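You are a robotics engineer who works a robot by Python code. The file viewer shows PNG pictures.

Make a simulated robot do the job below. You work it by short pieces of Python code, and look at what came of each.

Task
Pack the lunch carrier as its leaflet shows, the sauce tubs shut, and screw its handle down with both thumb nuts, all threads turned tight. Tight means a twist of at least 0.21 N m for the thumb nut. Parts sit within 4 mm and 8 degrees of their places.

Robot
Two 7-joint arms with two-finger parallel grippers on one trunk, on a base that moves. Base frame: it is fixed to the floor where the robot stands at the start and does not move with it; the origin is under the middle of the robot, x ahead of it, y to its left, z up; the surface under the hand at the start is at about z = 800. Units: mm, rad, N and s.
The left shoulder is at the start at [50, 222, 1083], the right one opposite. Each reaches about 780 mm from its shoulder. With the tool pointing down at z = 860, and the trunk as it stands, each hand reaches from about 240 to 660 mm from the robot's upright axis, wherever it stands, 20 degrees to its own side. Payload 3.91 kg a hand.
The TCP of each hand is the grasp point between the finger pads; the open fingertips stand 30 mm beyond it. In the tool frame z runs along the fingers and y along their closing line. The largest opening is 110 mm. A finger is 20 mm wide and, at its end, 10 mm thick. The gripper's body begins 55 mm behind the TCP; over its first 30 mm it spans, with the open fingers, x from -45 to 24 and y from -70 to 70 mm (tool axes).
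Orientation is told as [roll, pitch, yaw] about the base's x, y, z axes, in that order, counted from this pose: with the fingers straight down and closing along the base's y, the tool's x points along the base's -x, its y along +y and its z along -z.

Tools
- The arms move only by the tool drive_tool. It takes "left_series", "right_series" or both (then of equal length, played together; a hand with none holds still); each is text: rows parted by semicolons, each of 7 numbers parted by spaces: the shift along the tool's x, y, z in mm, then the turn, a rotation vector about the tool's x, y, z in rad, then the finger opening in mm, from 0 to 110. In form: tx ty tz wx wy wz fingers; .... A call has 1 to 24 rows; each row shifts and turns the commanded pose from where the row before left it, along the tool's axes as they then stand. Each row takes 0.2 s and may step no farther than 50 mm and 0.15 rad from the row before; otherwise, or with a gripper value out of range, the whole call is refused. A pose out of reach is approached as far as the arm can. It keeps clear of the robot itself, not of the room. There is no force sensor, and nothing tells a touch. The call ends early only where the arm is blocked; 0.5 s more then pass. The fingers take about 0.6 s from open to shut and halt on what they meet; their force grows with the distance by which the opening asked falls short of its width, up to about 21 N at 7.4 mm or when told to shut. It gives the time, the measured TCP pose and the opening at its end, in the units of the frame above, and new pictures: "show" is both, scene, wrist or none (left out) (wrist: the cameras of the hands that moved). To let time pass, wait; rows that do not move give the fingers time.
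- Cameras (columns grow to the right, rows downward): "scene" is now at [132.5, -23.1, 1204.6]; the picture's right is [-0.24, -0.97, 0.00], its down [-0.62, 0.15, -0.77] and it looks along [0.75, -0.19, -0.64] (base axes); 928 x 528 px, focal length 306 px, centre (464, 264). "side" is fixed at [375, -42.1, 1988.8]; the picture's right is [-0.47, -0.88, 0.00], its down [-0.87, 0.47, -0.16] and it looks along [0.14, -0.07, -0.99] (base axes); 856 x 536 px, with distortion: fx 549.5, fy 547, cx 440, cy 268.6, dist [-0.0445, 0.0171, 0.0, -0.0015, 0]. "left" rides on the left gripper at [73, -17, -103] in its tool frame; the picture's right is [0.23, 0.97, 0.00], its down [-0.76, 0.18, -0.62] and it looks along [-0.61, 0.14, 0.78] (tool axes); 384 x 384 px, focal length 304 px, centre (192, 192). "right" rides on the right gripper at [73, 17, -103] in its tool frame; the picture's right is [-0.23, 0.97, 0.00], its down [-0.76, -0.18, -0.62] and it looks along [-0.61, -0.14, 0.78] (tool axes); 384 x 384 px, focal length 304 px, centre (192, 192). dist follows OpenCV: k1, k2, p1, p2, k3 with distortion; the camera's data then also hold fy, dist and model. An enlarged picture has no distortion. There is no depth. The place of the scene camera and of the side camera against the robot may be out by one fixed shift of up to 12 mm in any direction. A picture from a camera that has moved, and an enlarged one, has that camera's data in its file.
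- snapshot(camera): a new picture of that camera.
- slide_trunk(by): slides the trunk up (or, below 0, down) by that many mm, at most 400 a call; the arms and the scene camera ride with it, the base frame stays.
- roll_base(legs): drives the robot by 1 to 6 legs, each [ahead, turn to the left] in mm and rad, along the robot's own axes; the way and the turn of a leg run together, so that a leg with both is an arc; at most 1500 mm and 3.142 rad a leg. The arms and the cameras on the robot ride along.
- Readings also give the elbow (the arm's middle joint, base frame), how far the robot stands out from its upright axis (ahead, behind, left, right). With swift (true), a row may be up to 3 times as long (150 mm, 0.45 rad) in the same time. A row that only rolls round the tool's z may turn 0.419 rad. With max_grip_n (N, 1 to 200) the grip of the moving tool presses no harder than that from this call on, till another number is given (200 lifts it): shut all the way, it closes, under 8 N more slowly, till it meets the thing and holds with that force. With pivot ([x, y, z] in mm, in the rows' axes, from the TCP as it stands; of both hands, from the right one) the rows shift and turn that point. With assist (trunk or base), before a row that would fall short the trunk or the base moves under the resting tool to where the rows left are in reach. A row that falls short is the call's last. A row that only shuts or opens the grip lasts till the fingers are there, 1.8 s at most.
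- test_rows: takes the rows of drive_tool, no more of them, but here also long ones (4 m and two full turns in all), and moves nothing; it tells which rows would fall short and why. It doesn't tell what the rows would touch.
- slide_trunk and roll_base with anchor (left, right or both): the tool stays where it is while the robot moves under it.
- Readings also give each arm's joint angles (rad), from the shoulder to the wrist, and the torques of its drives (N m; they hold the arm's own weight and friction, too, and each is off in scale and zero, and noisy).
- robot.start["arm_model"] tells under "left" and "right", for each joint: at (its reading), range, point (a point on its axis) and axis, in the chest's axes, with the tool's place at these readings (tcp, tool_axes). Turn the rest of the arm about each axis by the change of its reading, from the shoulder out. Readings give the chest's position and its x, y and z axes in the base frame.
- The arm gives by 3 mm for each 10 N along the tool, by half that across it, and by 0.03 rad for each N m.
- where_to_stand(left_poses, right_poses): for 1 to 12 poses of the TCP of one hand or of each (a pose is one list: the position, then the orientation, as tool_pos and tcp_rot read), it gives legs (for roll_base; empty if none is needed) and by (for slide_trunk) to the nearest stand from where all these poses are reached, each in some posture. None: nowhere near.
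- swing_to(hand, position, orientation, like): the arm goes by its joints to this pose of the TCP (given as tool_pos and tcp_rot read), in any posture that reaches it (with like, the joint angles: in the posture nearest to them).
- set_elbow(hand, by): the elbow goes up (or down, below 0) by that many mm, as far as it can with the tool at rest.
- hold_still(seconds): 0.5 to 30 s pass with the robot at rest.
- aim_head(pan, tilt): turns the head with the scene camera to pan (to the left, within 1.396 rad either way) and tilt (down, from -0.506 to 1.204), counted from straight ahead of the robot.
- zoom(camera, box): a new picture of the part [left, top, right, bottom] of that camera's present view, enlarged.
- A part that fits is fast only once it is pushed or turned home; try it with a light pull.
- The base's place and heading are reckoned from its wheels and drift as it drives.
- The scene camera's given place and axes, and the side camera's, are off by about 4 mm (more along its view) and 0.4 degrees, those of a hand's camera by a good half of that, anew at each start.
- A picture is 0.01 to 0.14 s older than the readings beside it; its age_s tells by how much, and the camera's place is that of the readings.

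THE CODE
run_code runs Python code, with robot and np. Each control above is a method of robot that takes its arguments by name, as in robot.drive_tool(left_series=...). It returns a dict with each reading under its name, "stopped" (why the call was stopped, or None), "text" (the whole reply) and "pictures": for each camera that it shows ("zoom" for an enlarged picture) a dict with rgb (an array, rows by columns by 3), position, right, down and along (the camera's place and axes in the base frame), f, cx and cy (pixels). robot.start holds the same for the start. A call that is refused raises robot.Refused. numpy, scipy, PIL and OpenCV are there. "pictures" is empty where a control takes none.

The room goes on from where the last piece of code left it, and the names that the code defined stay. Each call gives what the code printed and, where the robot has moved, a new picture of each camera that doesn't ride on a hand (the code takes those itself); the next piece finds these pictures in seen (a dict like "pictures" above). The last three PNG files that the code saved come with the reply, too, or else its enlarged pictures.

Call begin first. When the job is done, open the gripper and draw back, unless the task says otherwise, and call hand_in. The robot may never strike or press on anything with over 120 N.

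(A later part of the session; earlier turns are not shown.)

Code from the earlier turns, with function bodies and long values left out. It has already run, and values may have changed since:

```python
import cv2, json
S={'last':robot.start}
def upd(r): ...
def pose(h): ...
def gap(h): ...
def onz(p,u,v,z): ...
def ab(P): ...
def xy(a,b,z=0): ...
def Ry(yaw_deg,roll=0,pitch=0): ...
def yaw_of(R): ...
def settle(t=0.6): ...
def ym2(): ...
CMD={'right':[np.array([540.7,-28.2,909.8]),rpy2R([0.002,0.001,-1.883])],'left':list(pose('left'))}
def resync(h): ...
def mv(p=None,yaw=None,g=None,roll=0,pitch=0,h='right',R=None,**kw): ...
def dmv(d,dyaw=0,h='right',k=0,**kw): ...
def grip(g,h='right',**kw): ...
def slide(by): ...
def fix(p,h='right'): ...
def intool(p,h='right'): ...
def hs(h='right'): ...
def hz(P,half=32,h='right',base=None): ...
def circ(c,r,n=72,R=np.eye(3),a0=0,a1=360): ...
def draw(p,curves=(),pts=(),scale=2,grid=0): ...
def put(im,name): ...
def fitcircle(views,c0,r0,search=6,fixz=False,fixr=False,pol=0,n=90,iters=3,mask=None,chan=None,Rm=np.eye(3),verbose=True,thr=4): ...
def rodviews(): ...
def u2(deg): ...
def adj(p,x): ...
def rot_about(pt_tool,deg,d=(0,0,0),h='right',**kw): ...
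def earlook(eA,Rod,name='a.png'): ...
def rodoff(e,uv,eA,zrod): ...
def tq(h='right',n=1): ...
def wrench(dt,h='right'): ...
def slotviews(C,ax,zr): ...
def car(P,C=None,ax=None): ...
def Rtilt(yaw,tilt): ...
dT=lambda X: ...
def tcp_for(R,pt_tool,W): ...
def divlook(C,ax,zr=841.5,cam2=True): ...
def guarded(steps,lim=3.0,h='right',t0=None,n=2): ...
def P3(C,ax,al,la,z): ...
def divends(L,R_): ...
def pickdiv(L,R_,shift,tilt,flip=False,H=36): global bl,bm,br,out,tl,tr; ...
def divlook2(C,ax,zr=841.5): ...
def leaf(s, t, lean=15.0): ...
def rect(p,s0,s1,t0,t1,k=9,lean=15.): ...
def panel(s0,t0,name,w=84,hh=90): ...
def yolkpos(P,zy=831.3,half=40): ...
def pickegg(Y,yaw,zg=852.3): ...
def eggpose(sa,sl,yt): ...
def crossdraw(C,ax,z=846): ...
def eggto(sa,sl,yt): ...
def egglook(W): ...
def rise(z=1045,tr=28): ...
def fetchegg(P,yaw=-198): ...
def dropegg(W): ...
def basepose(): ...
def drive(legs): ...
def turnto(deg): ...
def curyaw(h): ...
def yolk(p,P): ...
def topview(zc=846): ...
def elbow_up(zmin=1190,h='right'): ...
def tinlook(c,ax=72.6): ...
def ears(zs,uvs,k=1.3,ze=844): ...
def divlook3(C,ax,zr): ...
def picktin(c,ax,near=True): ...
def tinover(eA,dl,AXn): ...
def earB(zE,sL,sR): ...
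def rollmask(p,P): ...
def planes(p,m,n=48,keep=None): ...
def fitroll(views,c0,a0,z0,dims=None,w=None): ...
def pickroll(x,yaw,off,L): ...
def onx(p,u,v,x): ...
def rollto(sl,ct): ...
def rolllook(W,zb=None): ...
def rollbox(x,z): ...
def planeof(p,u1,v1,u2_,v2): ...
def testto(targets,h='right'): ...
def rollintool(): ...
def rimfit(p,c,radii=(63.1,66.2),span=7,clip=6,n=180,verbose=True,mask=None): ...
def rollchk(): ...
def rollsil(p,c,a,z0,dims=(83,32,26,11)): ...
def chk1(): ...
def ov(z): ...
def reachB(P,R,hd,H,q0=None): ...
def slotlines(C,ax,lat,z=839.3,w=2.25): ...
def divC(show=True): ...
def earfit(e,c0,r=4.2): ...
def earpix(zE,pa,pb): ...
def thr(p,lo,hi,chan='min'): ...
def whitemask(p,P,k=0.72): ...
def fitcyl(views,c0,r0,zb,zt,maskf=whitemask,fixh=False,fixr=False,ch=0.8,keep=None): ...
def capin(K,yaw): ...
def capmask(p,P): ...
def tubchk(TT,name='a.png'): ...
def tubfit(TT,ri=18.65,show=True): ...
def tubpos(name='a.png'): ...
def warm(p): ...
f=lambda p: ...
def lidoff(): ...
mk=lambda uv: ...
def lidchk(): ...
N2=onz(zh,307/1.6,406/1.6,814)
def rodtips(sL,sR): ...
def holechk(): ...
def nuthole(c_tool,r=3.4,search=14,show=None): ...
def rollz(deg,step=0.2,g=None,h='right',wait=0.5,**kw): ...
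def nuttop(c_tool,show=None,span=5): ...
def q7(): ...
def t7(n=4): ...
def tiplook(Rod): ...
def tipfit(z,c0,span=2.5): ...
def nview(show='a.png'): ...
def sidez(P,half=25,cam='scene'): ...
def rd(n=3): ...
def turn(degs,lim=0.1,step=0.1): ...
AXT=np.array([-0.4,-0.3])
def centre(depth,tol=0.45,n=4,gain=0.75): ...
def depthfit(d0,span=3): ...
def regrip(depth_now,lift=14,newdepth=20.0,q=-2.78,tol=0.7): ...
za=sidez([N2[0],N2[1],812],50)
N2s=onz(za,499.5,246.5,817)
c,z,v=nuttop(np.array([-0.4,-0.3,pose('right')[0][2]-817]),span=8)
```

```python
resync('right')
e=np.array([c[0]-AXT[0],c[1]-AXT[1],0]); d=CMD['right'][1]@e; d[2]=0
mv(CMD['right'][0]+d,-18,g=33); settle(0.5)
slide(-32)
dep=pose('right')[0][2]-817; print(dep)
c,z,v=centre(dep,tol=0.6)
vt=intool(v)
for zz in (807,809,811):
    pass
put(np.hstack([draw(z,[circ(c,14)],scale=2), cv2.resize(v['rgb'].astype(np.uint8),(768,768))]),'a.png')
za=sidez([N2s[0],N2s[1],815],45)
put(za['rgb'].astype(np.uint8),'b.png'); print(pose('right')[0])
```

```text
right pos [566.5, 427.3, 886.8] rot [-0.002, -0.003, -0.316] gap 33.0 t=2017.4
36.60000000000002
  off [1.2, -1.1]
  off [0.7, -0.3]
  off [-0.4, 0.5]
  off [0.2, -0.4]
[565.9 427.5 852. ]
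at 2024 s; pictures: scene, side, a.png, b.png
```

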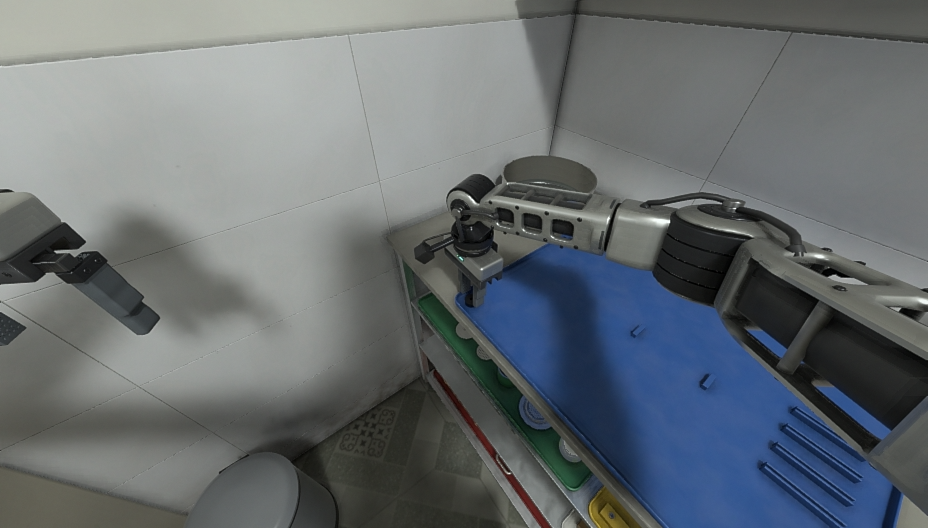

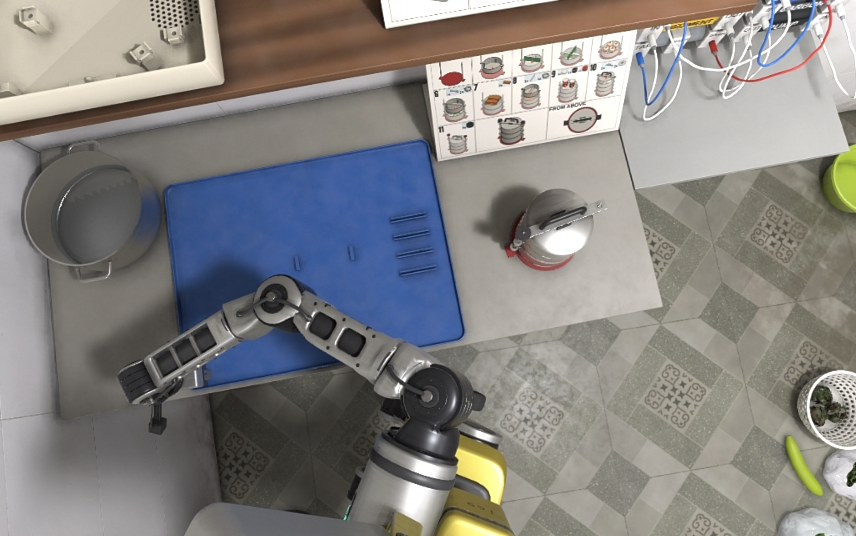

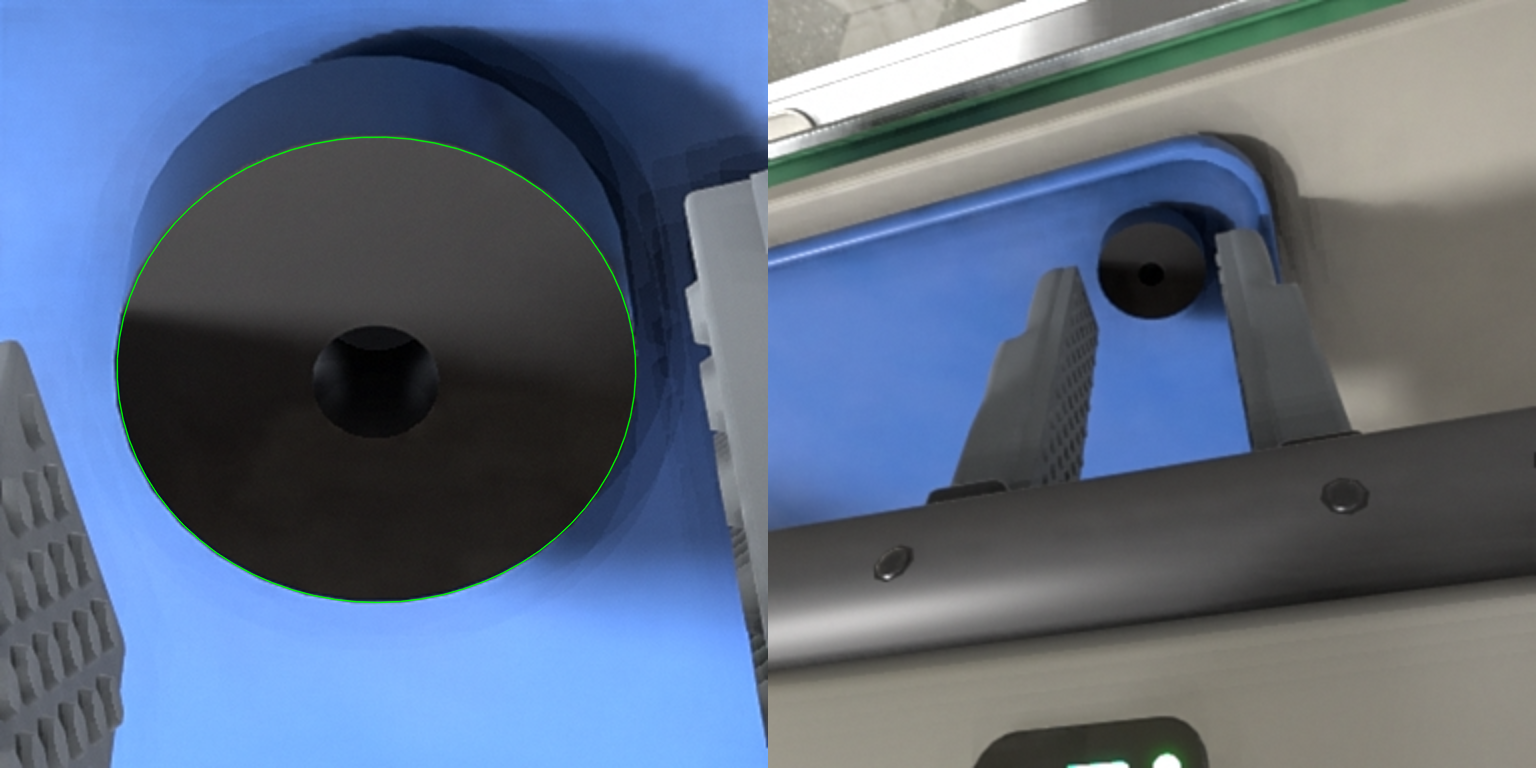

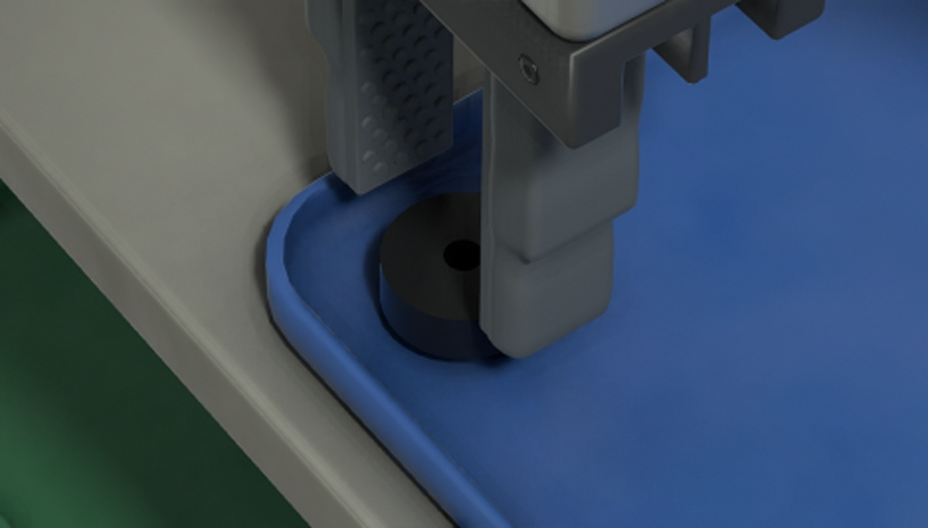

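```python
tot,hit,t0=guarded([8,3,2.5,2],lim=2.5)
c,z,v=nuttop(np.array([AXT[0],AXT[1],20.3])); print(c)
put(np.hstack([draw(z,[circ(c,14)],scale=2), cv2.resize(v['rgb'].astype(np.uint8),(768,768))]),'a.png')
za=sidez([N2s[0],N2s[1],815],45)
put(za['rgb'].astype(np.uint8),'b.png'); print(pose('right')[0])
```

```text
down 8.0 z 844.9 F [ 0.3 -0.4  0.3]
  down 11.0 z 842.4 F [-0.1 -0.5  0.4]
  down 13.5 z 839.6 F [-0.2 -0.5  0.2]
  down 15.5 z 838.1 F [-0.2  0.1 -0.1]
[ 0.5 -0.8 20.3]
[565.  428.  838.1]
at 2033 s; pictures: scene, side, a.png, b.png
```

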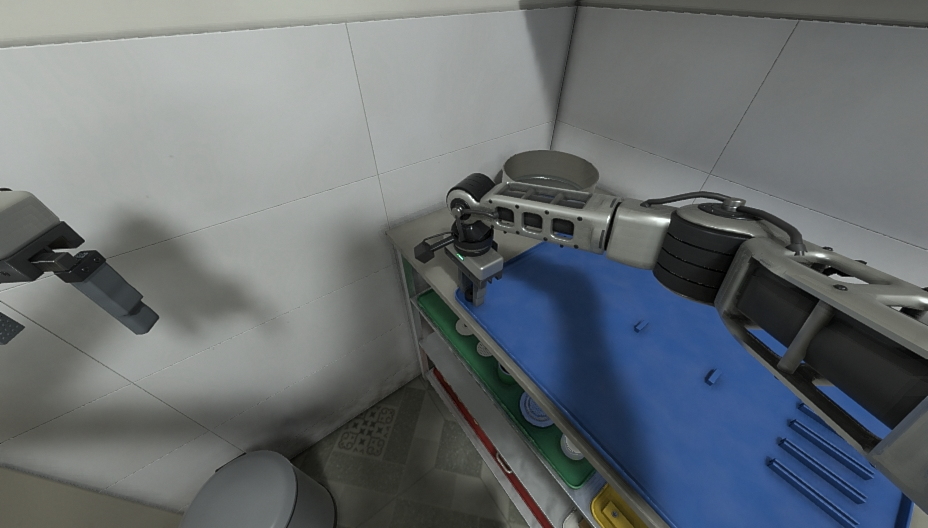

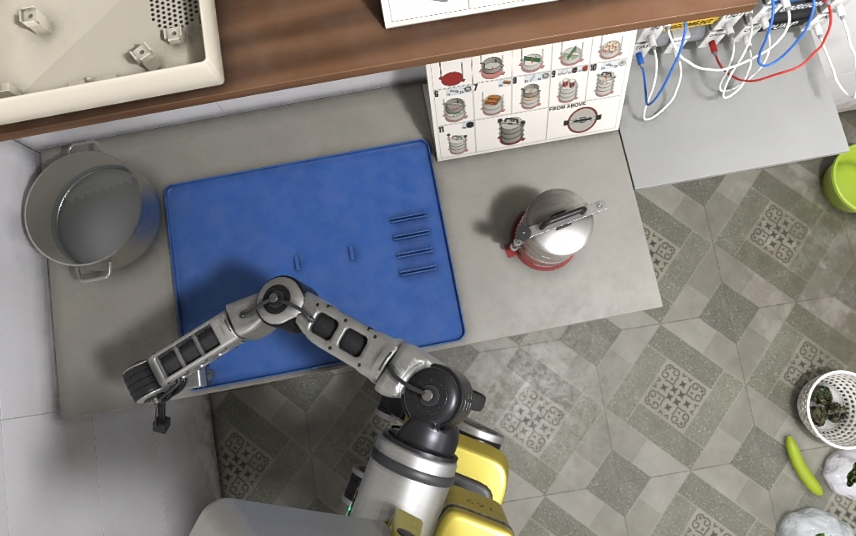

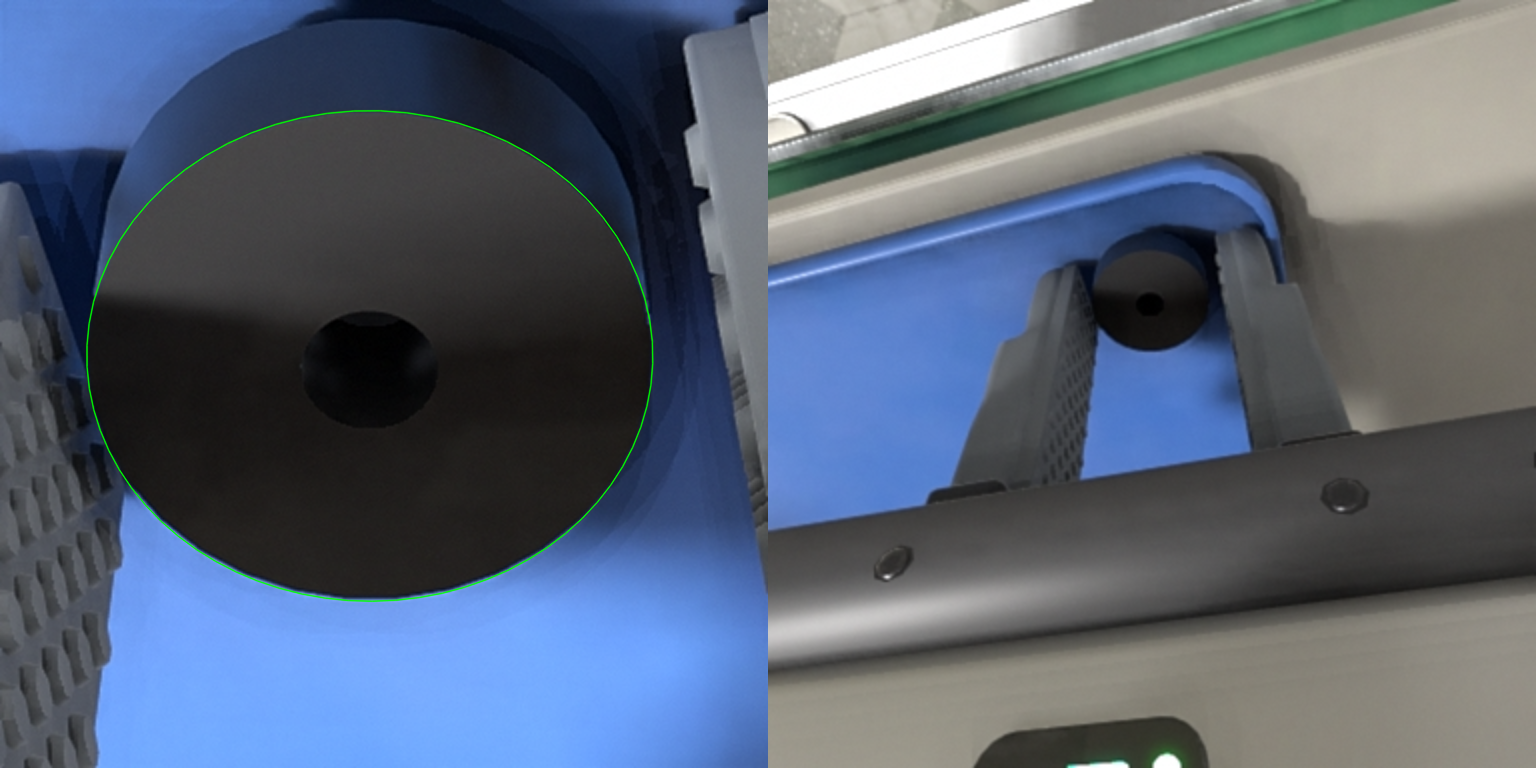

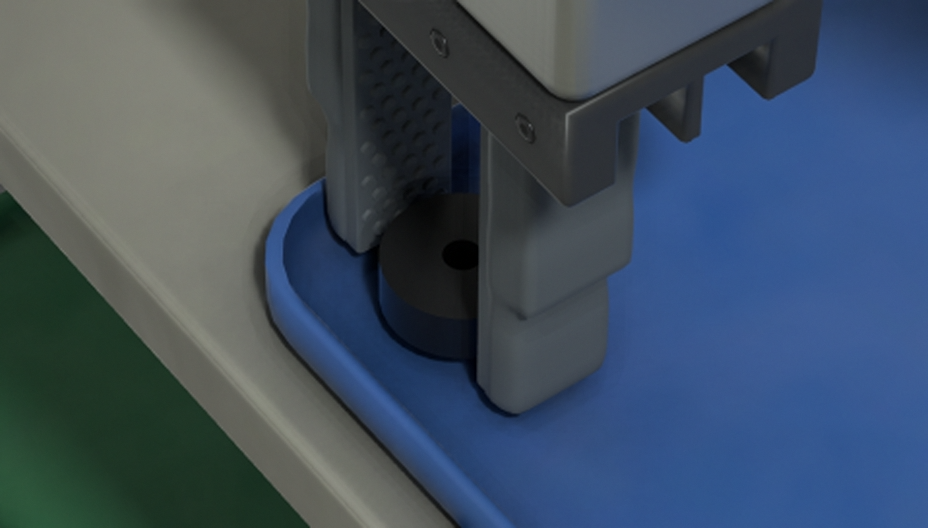

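```python
c,z,v=centre(20.4,tol=0.55,n=4)
print(pose('right')[0])
grip(0)
slide(25)
c,z,v=nuttop(np.array([AXT[0],AXT[1],20.3])); print(c)
put(np.hstack([draw(z,[circ(c,14),circ(c,3.32)],scale=2), cv2.resize(v['rgb'].astype(np.uint8),(768,768))]),'a.png')
za=sidez([N2s[0],N2s[1],830],45)
put(za['rgb'].astype(np.uint8),'b.png'); print(pose('right')[0])
```

```text
off [0.9, -0.5]
  off [0.3, 0.3]
[566.2 425.2 838.9]
gap 26.1
[-0.2 -0.  20.3]
[565.6 426.  862.7]
at 2036 s; pictures: scene, side, a.png, b.png
```

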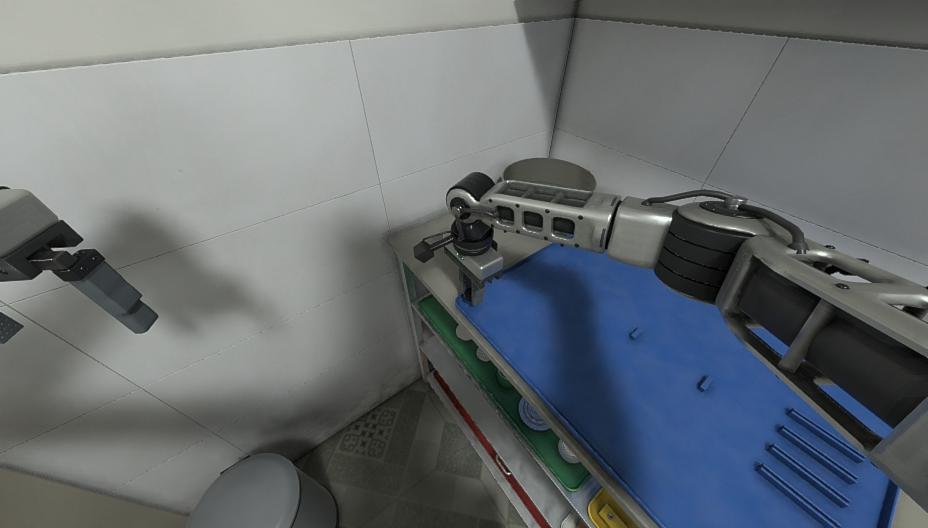

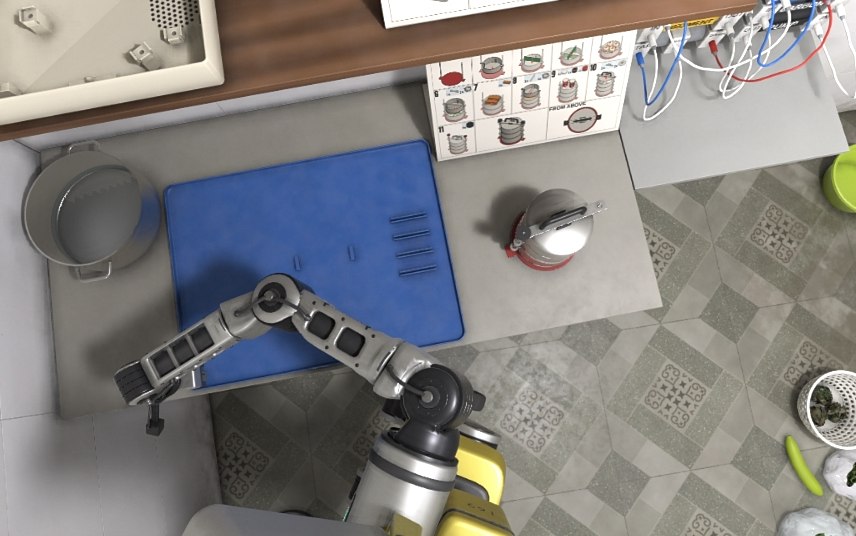

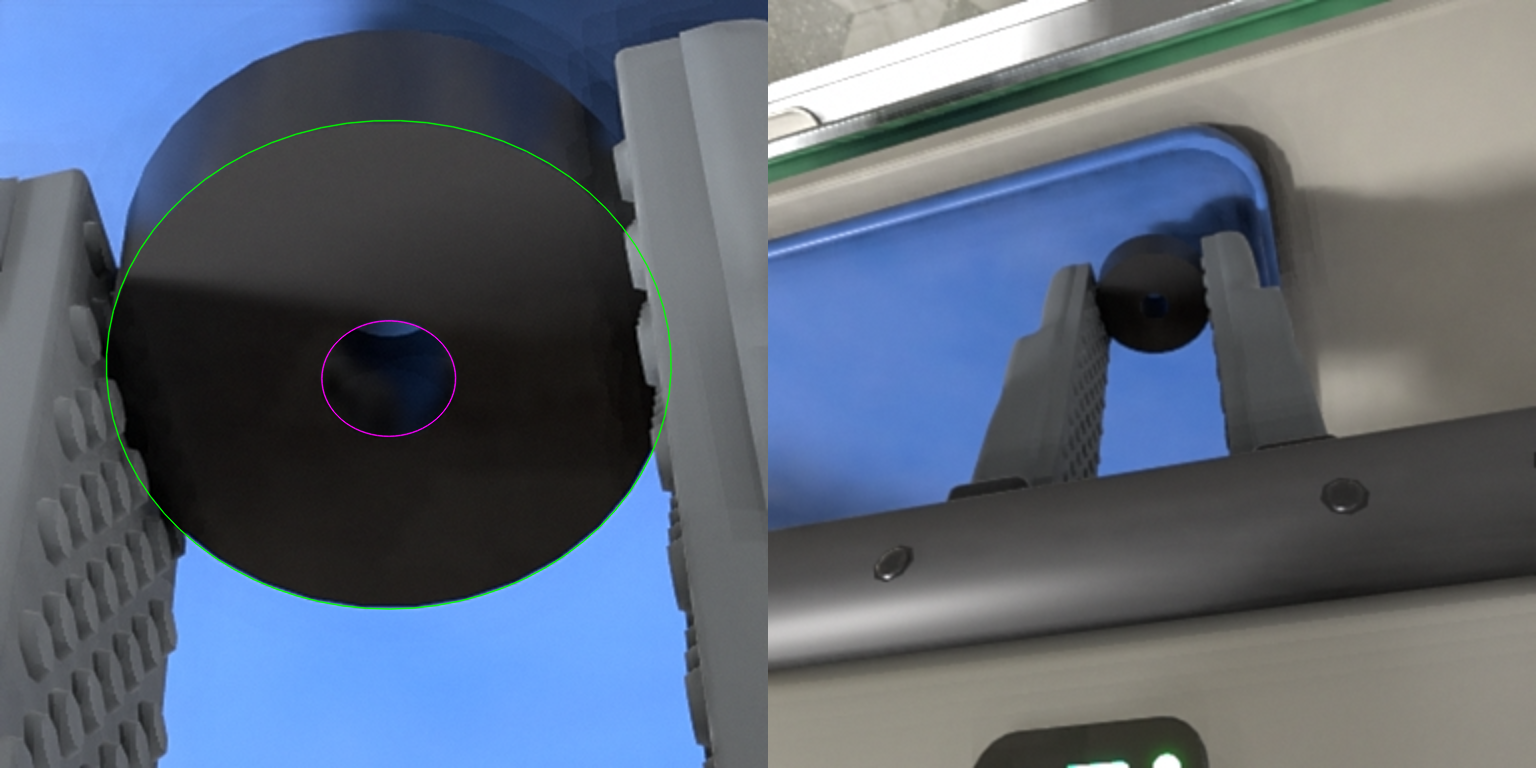

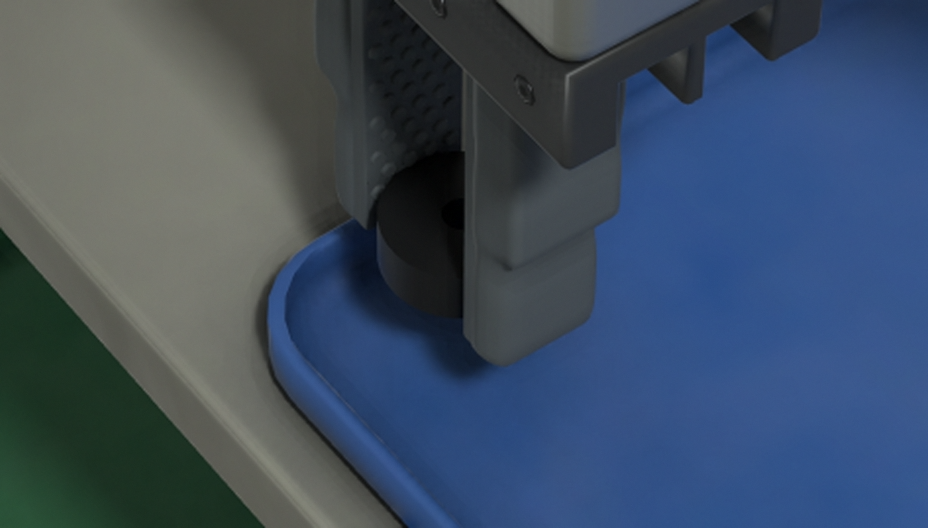

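```python
nc=np.array([-0.3,-0.1,20.5]); nb=nc+[0,0,15]
slide(32)
mv([566,426,1000],-18,step=30)
mv([598,204,1088],-64,step=30)
elbow_up()
print(S['last']['right_elbow'], gap('right'))
turnto(0)
resync('right'); resync('left')
upd(robot.aim_head(pan=-0.6,tilt=0.72))
print(basepose(), pose('right')[0], yaw_of(pose('right')[1]), q7())
qa,qb=rodtips(np.array([500.8,-293.5,978.2]),np.array([483.8,-452.5,978.2]))
```

```text
right pos [568.9, 427.0, 999.3] rot [-0.002, -0.003, -0.316] gap 26.1 t=2039.8
right pos [598.8, 203.9, 1087.6] rot [-0.003, -0.002, -1.115] gap 26.1 t=2042.5
[615.5, -72.9, 1205.8] 26.1
base [138.4 115.9   0. ] -0.06 right pos [535.8, -128.1, 1087.9] rot [-0.004, -0.002, -1.851] gap 26.1 t=2045.5 [359.9, -344.8, 1207.6]
(array([138.4, 115.9,   0. ]), -0.001) [ 535.8 -128.1 1087.9] -106.05448787871532 -0.33
at 2048 s; pictures: scene, side, a.png
```

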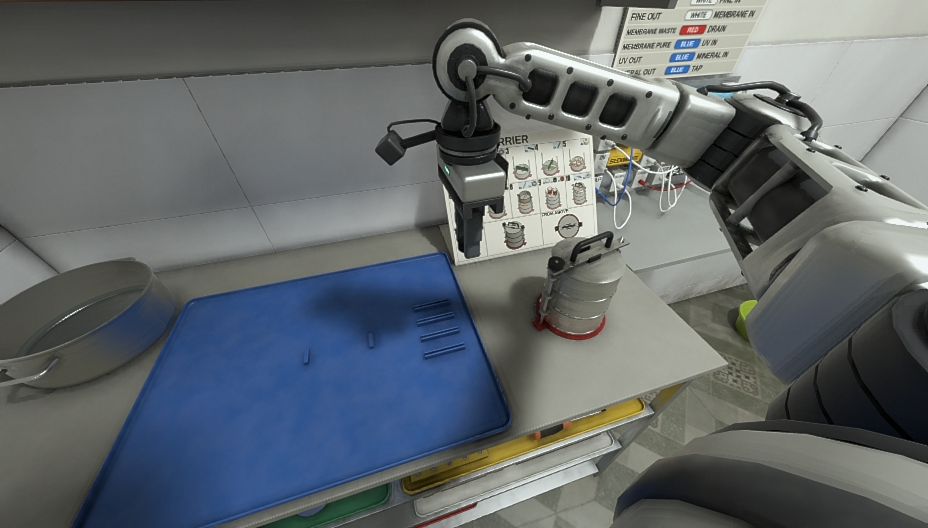

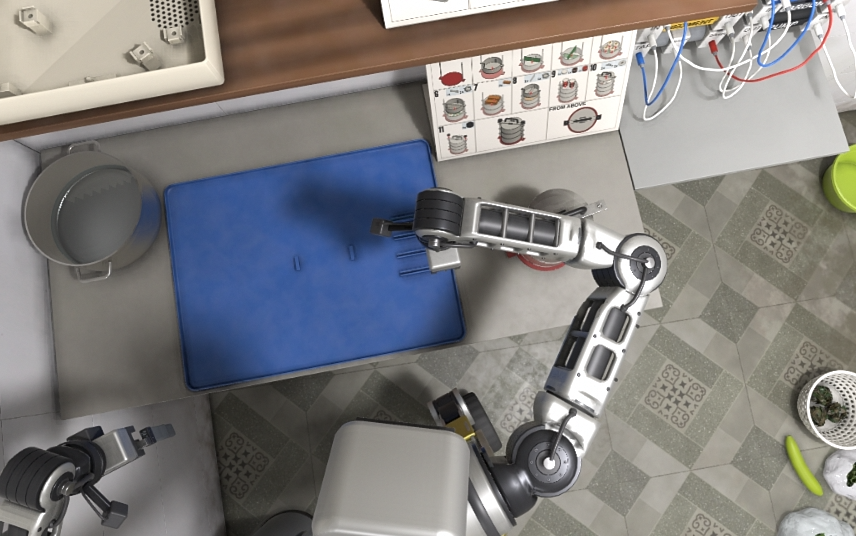

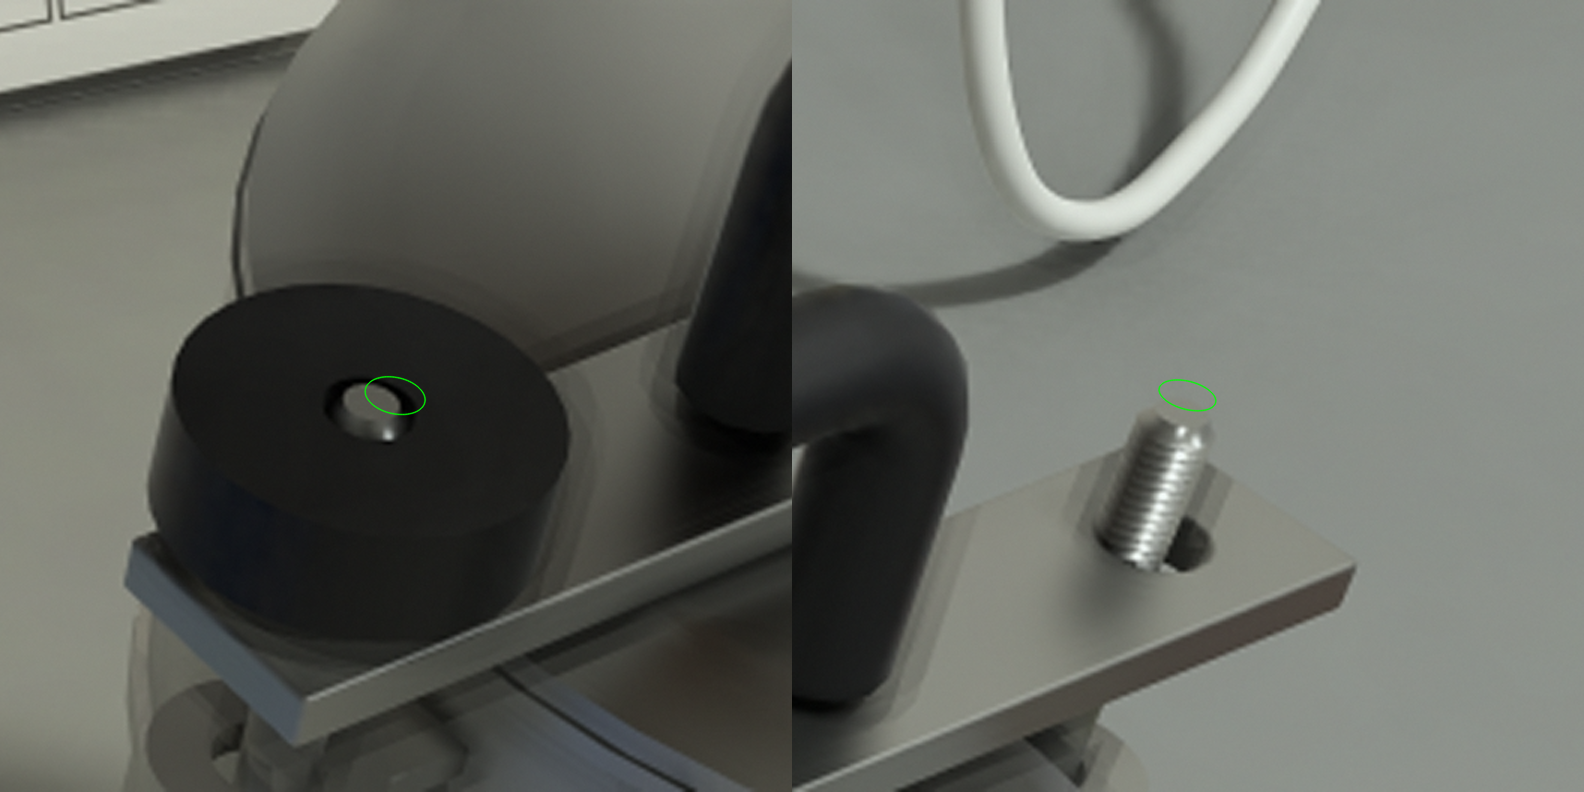

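```python
sL=onz(qa,(371+300)/1.5,403/1.5,978.2); sR=onz(qb,(1183-792+300)/1.5,410/1.5,978.2); print(sL,sR,np.linalg.norm(sL-sR))
RL=sL+[0.9,0.3,0]; RR=sR+[0.9,0.3,0]
r=testto([([RR[0],RR[1],1088],Ry(-106)),([RR[0],RR[1],1060],Ry(-106)),([RR[0],RR[1],1060],Ry(-60))])
mv([RR[0],RR[1],1088],-106,step=30)
mv([RR[0],RR[1],1061],-106,step=15)
settle(0.5)
print(q7(), S['last']['right_elbow'], S['last']['chest position'], S['last']['right_joint angles'])
z,W=tiplook(RR)
put(draw(z,[circ([W[0],W[1],978.2],2.0)],scale=2),'a.png')
```

```text
[ 501.2 -291.4  978.2] [ 482.8 -450.5  978.2] 160.07229520160405
every row is in reach
right pos [486.6, -447.2, 1088.6] rot [-0.004, -0.002, -1.851] gap 26.1 t=2051.7
right pos [484.6, -450.0, 1061.3] rot [-0.004, -0.002, -1.851] gap 26.1 t=2053.0
-1.391 [201.3, -400.4, 1213.1] [136.2, 117.9, 1210.0] [1.347, 1.585, -1.215, 1.484, -1.58, 1.707, -1.391]
at 2054 s; pictures: scene, side, a.png
```

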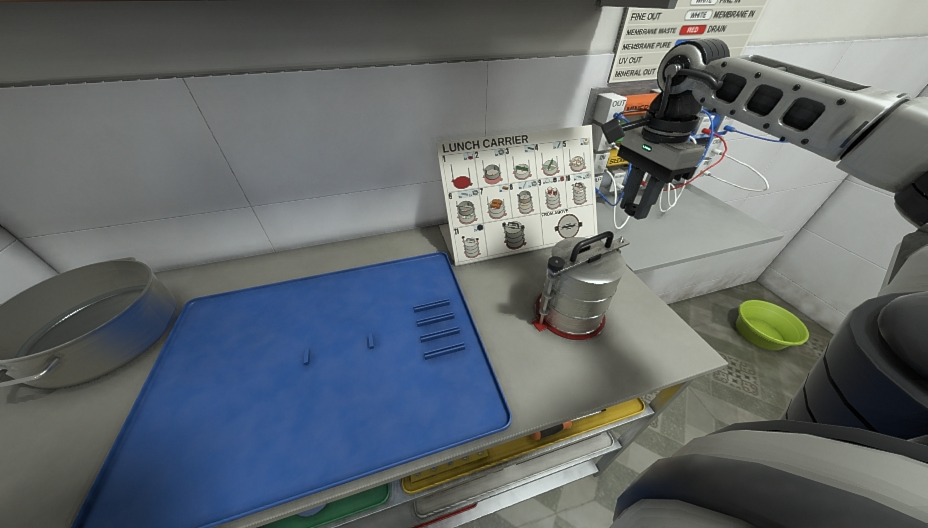

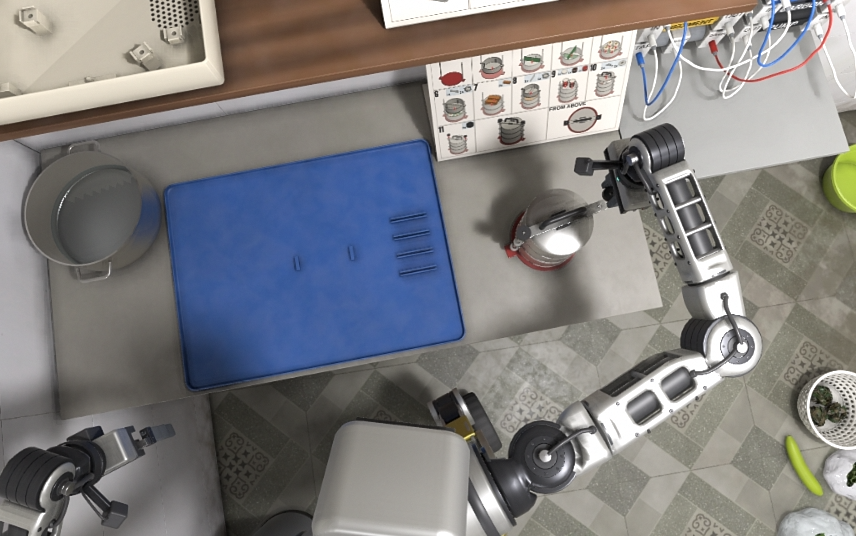

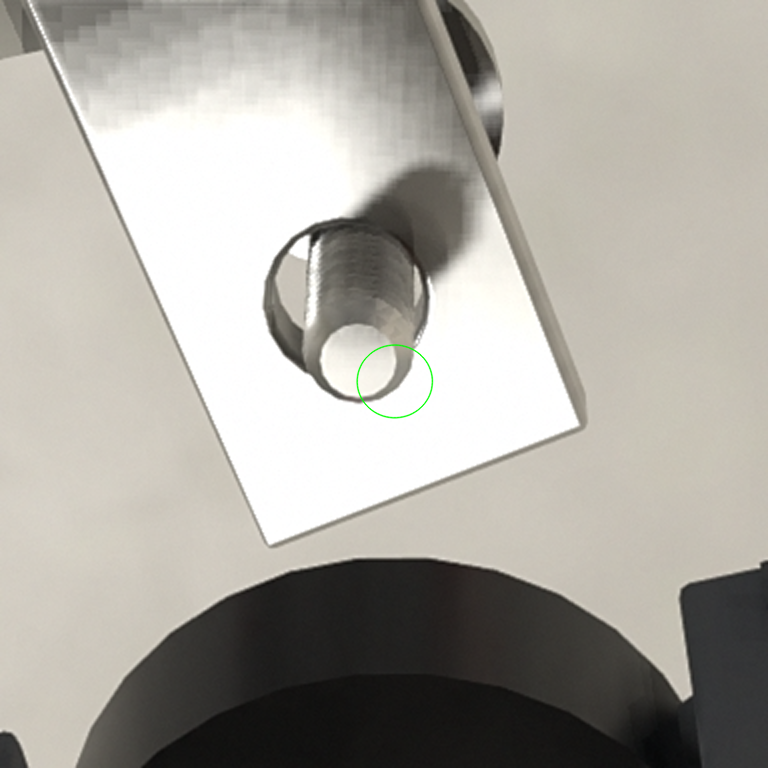

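```python
sd=seen['side']
try: print('leaflet foot',ab(onz(sd,620,130,800)),ab(onz(sd,440,160,800)),'rod',ab(RR))
except Exception as e: print(e)
obs=[]
def look_tip(c0):
    z,W=tiplook(RR); c=tipfit(z,[c0[0],c0[1],978.2],span=3)
    obs.append((z,W,c)); print('yaw %.0f'%yaw_of(z['R']),'P',np.round(z['P'],1),'tip',np.round(c,2).tolist(),'tip-axis',np.round((c-W)[:2],2).tolist())
    return draw(z,[circ(c,2.0),circ([W[0],W[1],978.2],2.0)],scale=1.6)
T=onz(z,358/2,360/2,978.2); print(T,T-W)
ims=[look_tip(T)]
rollz(100,step=0.25); ims.append(look_tip(T))
rollz(-180,step=0.25); ims.append(look_tip(T)); print(q7())
put(np.hstack(ims),'a.png')
```

```text
leaflet foot [ 801.5 -423.2  800. ] [801.8  -1.9 800. ] rod [ 599.1 -278.7  978.2]
[ 483.1 -448.3  978.2] [ -1.1   2.  -47.5]
yaw -106 P [ 484.5 -450.  1061.2] tip [483.08, -448.43, 978.2] tip-axis [-1.13, 1.88]
yaw 154 P [ 484.6 -448.9 1060.6] tip [482.98, -447.63, 978.2] tip-axis [-1.35, 1.07]
yaw -26 P [ 484.4 -451.5 1061.3] tip [482.98, -449.23, 978.2] tip-axis [-1.61, 2.55]
-2.794
at 2059 s; pictures: scene, side, a.png
```

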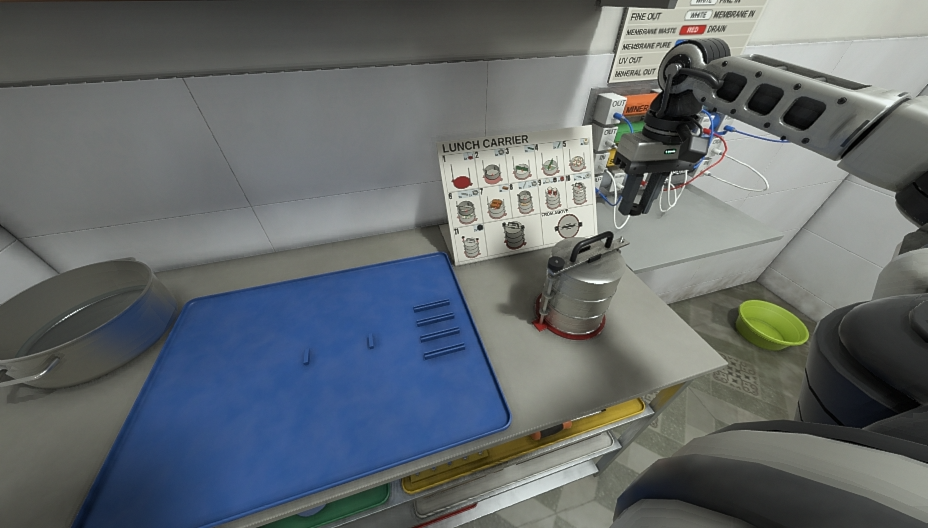

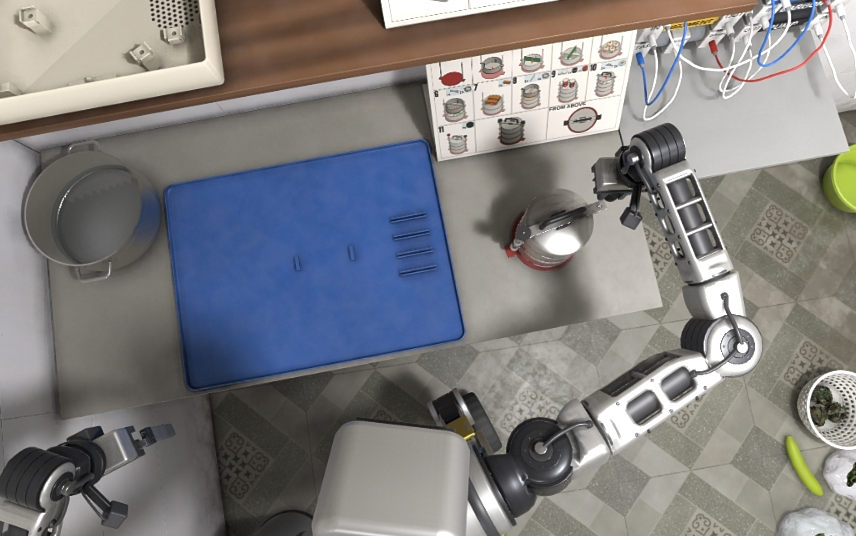

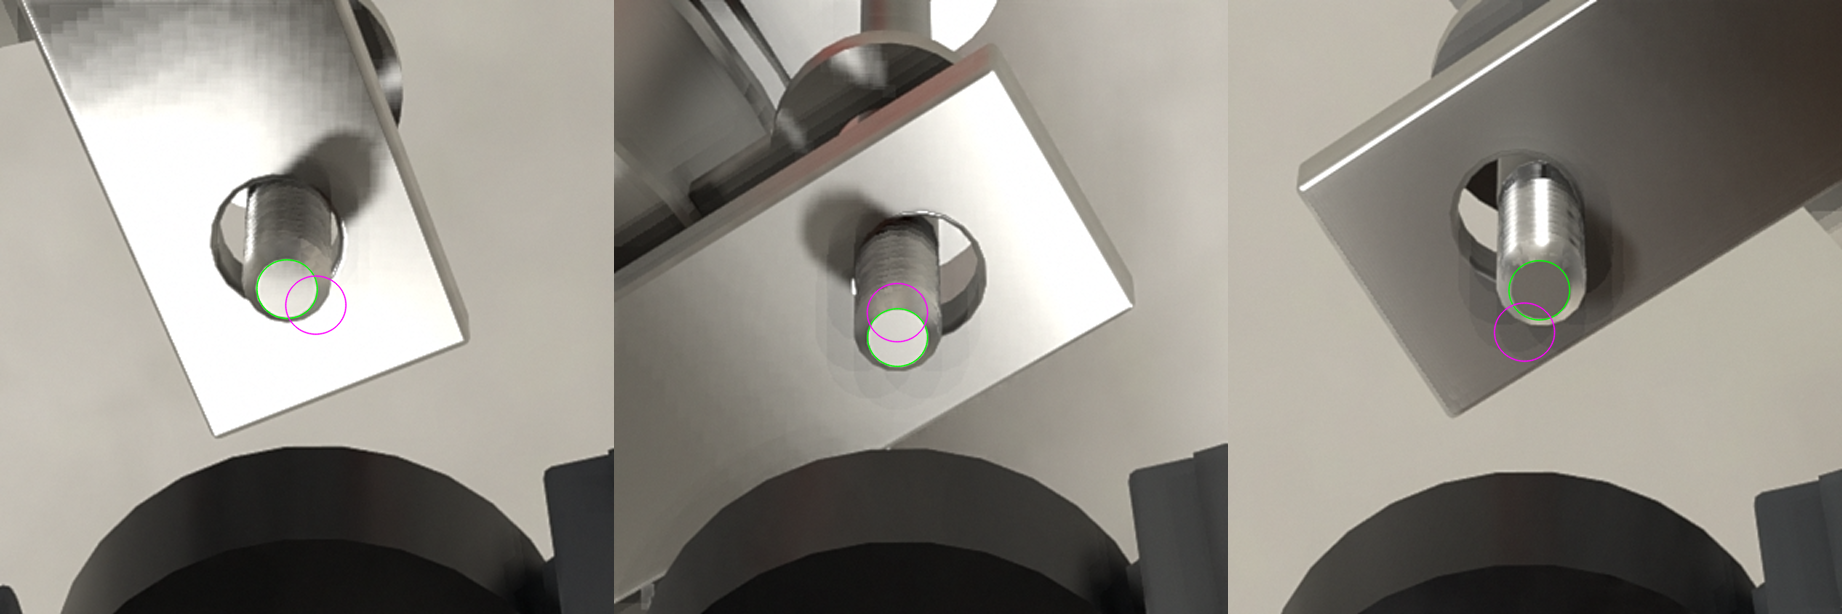

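```python
z,W,c=obs[-1]
for i in range(4):
    d=(c-W); d[2]=0
    if np.linalg.norm(d)<0.55: break
    dmv(d*0.8 if np.linalg.norm(d)>0.8 else d*0.55/np.linalg.norm(d),quiet=True); settle(0.5)
    im=look_tip(c); z,W,c=obs[-1]
slide(-8); im2=look_tip(c)
put(np.hstack([im,im2]),'a.png')
```

```text
yaw -26 P [ 483.1 -448.3 1061.6] tip [483.18, -448.23, 978.2] tip-axis [-0.12, 0.27]
yaw -26 P [ 484.1 -448.7 1053.4] tip [484.08, -448.63, 978.2] tip-axis [-0.16, 0.22]
at 2062 s; pictures: scene, side, a.png
```

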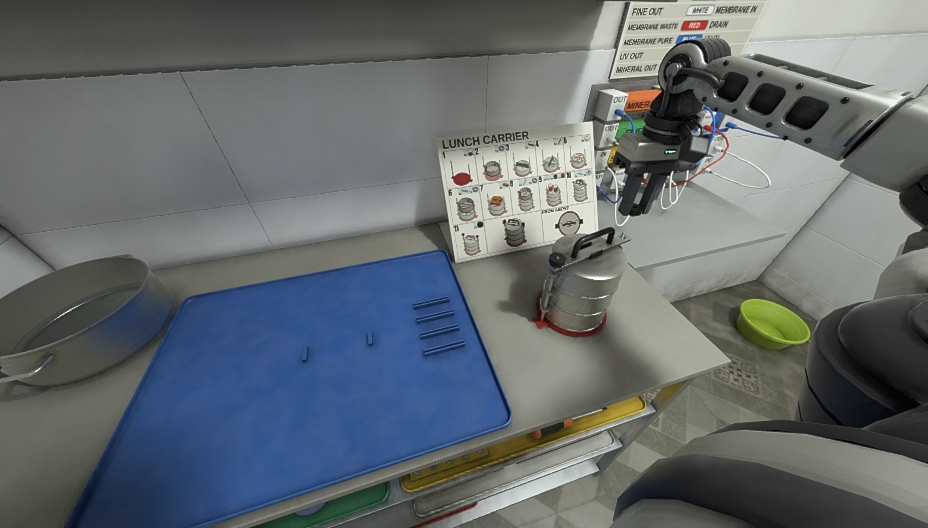

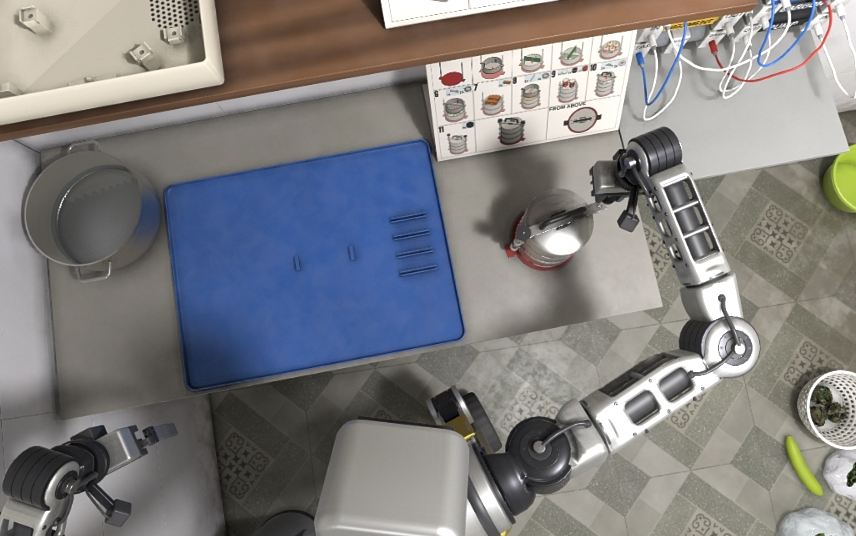

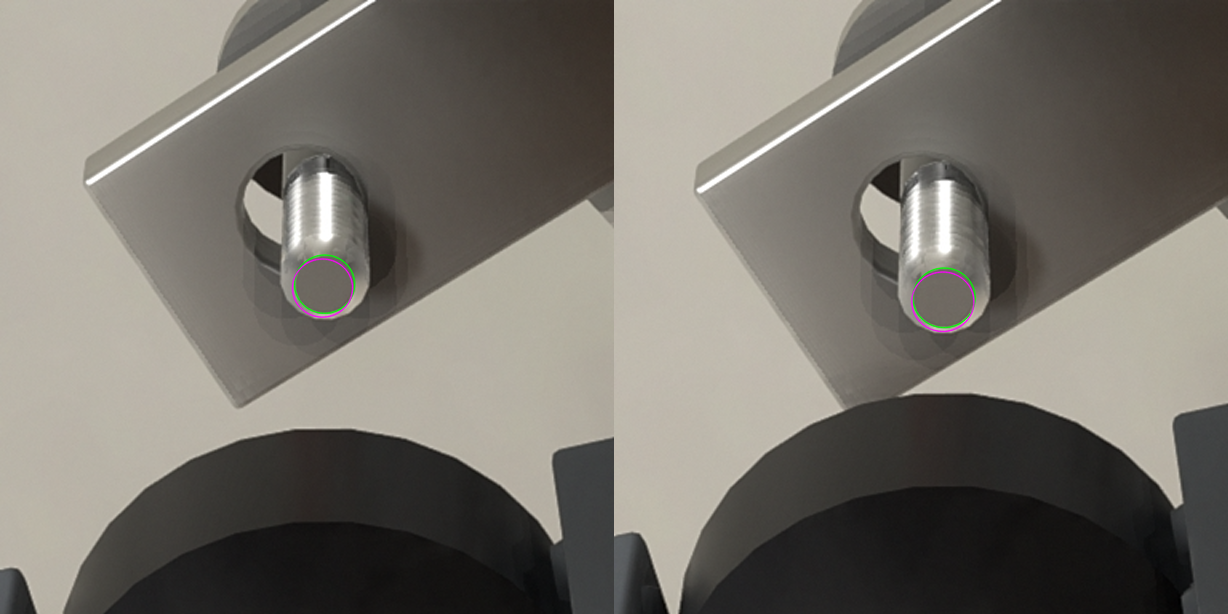

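```python
slide(-33)
print(pose('right')[0])
tot,hit,t0=guarded([4,2,1,1,1,1,1.5,2,2,1,1,1,0.7,0.7,0.7,0.7],lim=3.5)
print(tot,hit)
c,z,v=nview()
```

```text
[ 483.5 -447.8 1020.2]
  down 4.0 z 1016.4 F [ 0.1  0.2 -0.2]
  down 6.0 z 1014.4 F [ 0.1  0.5 -0.6]
  down 7.0 z 1013.3 F [ 0.5  0.3 -0.8]
  down 8.0 z 1012.7 F [ 0.3  0.4 -0.3]
  down 9.0 z 1011.0 F [ 0.5  0.6 -0.6]
  down 10.0 z 1010.5 F [ 0.4  0.6 -0.7]
  down 11.5 z 1008.9 F [ 0.3  0.2 -0.7]
  down 13.5 z 1006.4 F [ 0.5  0.3 -0.5]
  down 15.5 z 1004.5 F [ 0.5  0.  -0.3]
  down 16.5 z 1004.6 F [ 0.4  0.4 -0.2]
  down 17.5 z 1002.4 F [ 0.1  0.7 -1.9]
  down 18.5 z 1002.4 F [-0.2  0.5 -0.1]
  down 19.2 z 1002.4 F [ 0.8 -0.3  2.3]
  down 19.9 z 1002.4 F [ 0.7 -0.4  4.4]
19.9 True
nut in tool [-0.2, -0.1, 20.5] gap 25.7 q7 -2.784
at 2088 s; pictures: scene, side, a.png
```

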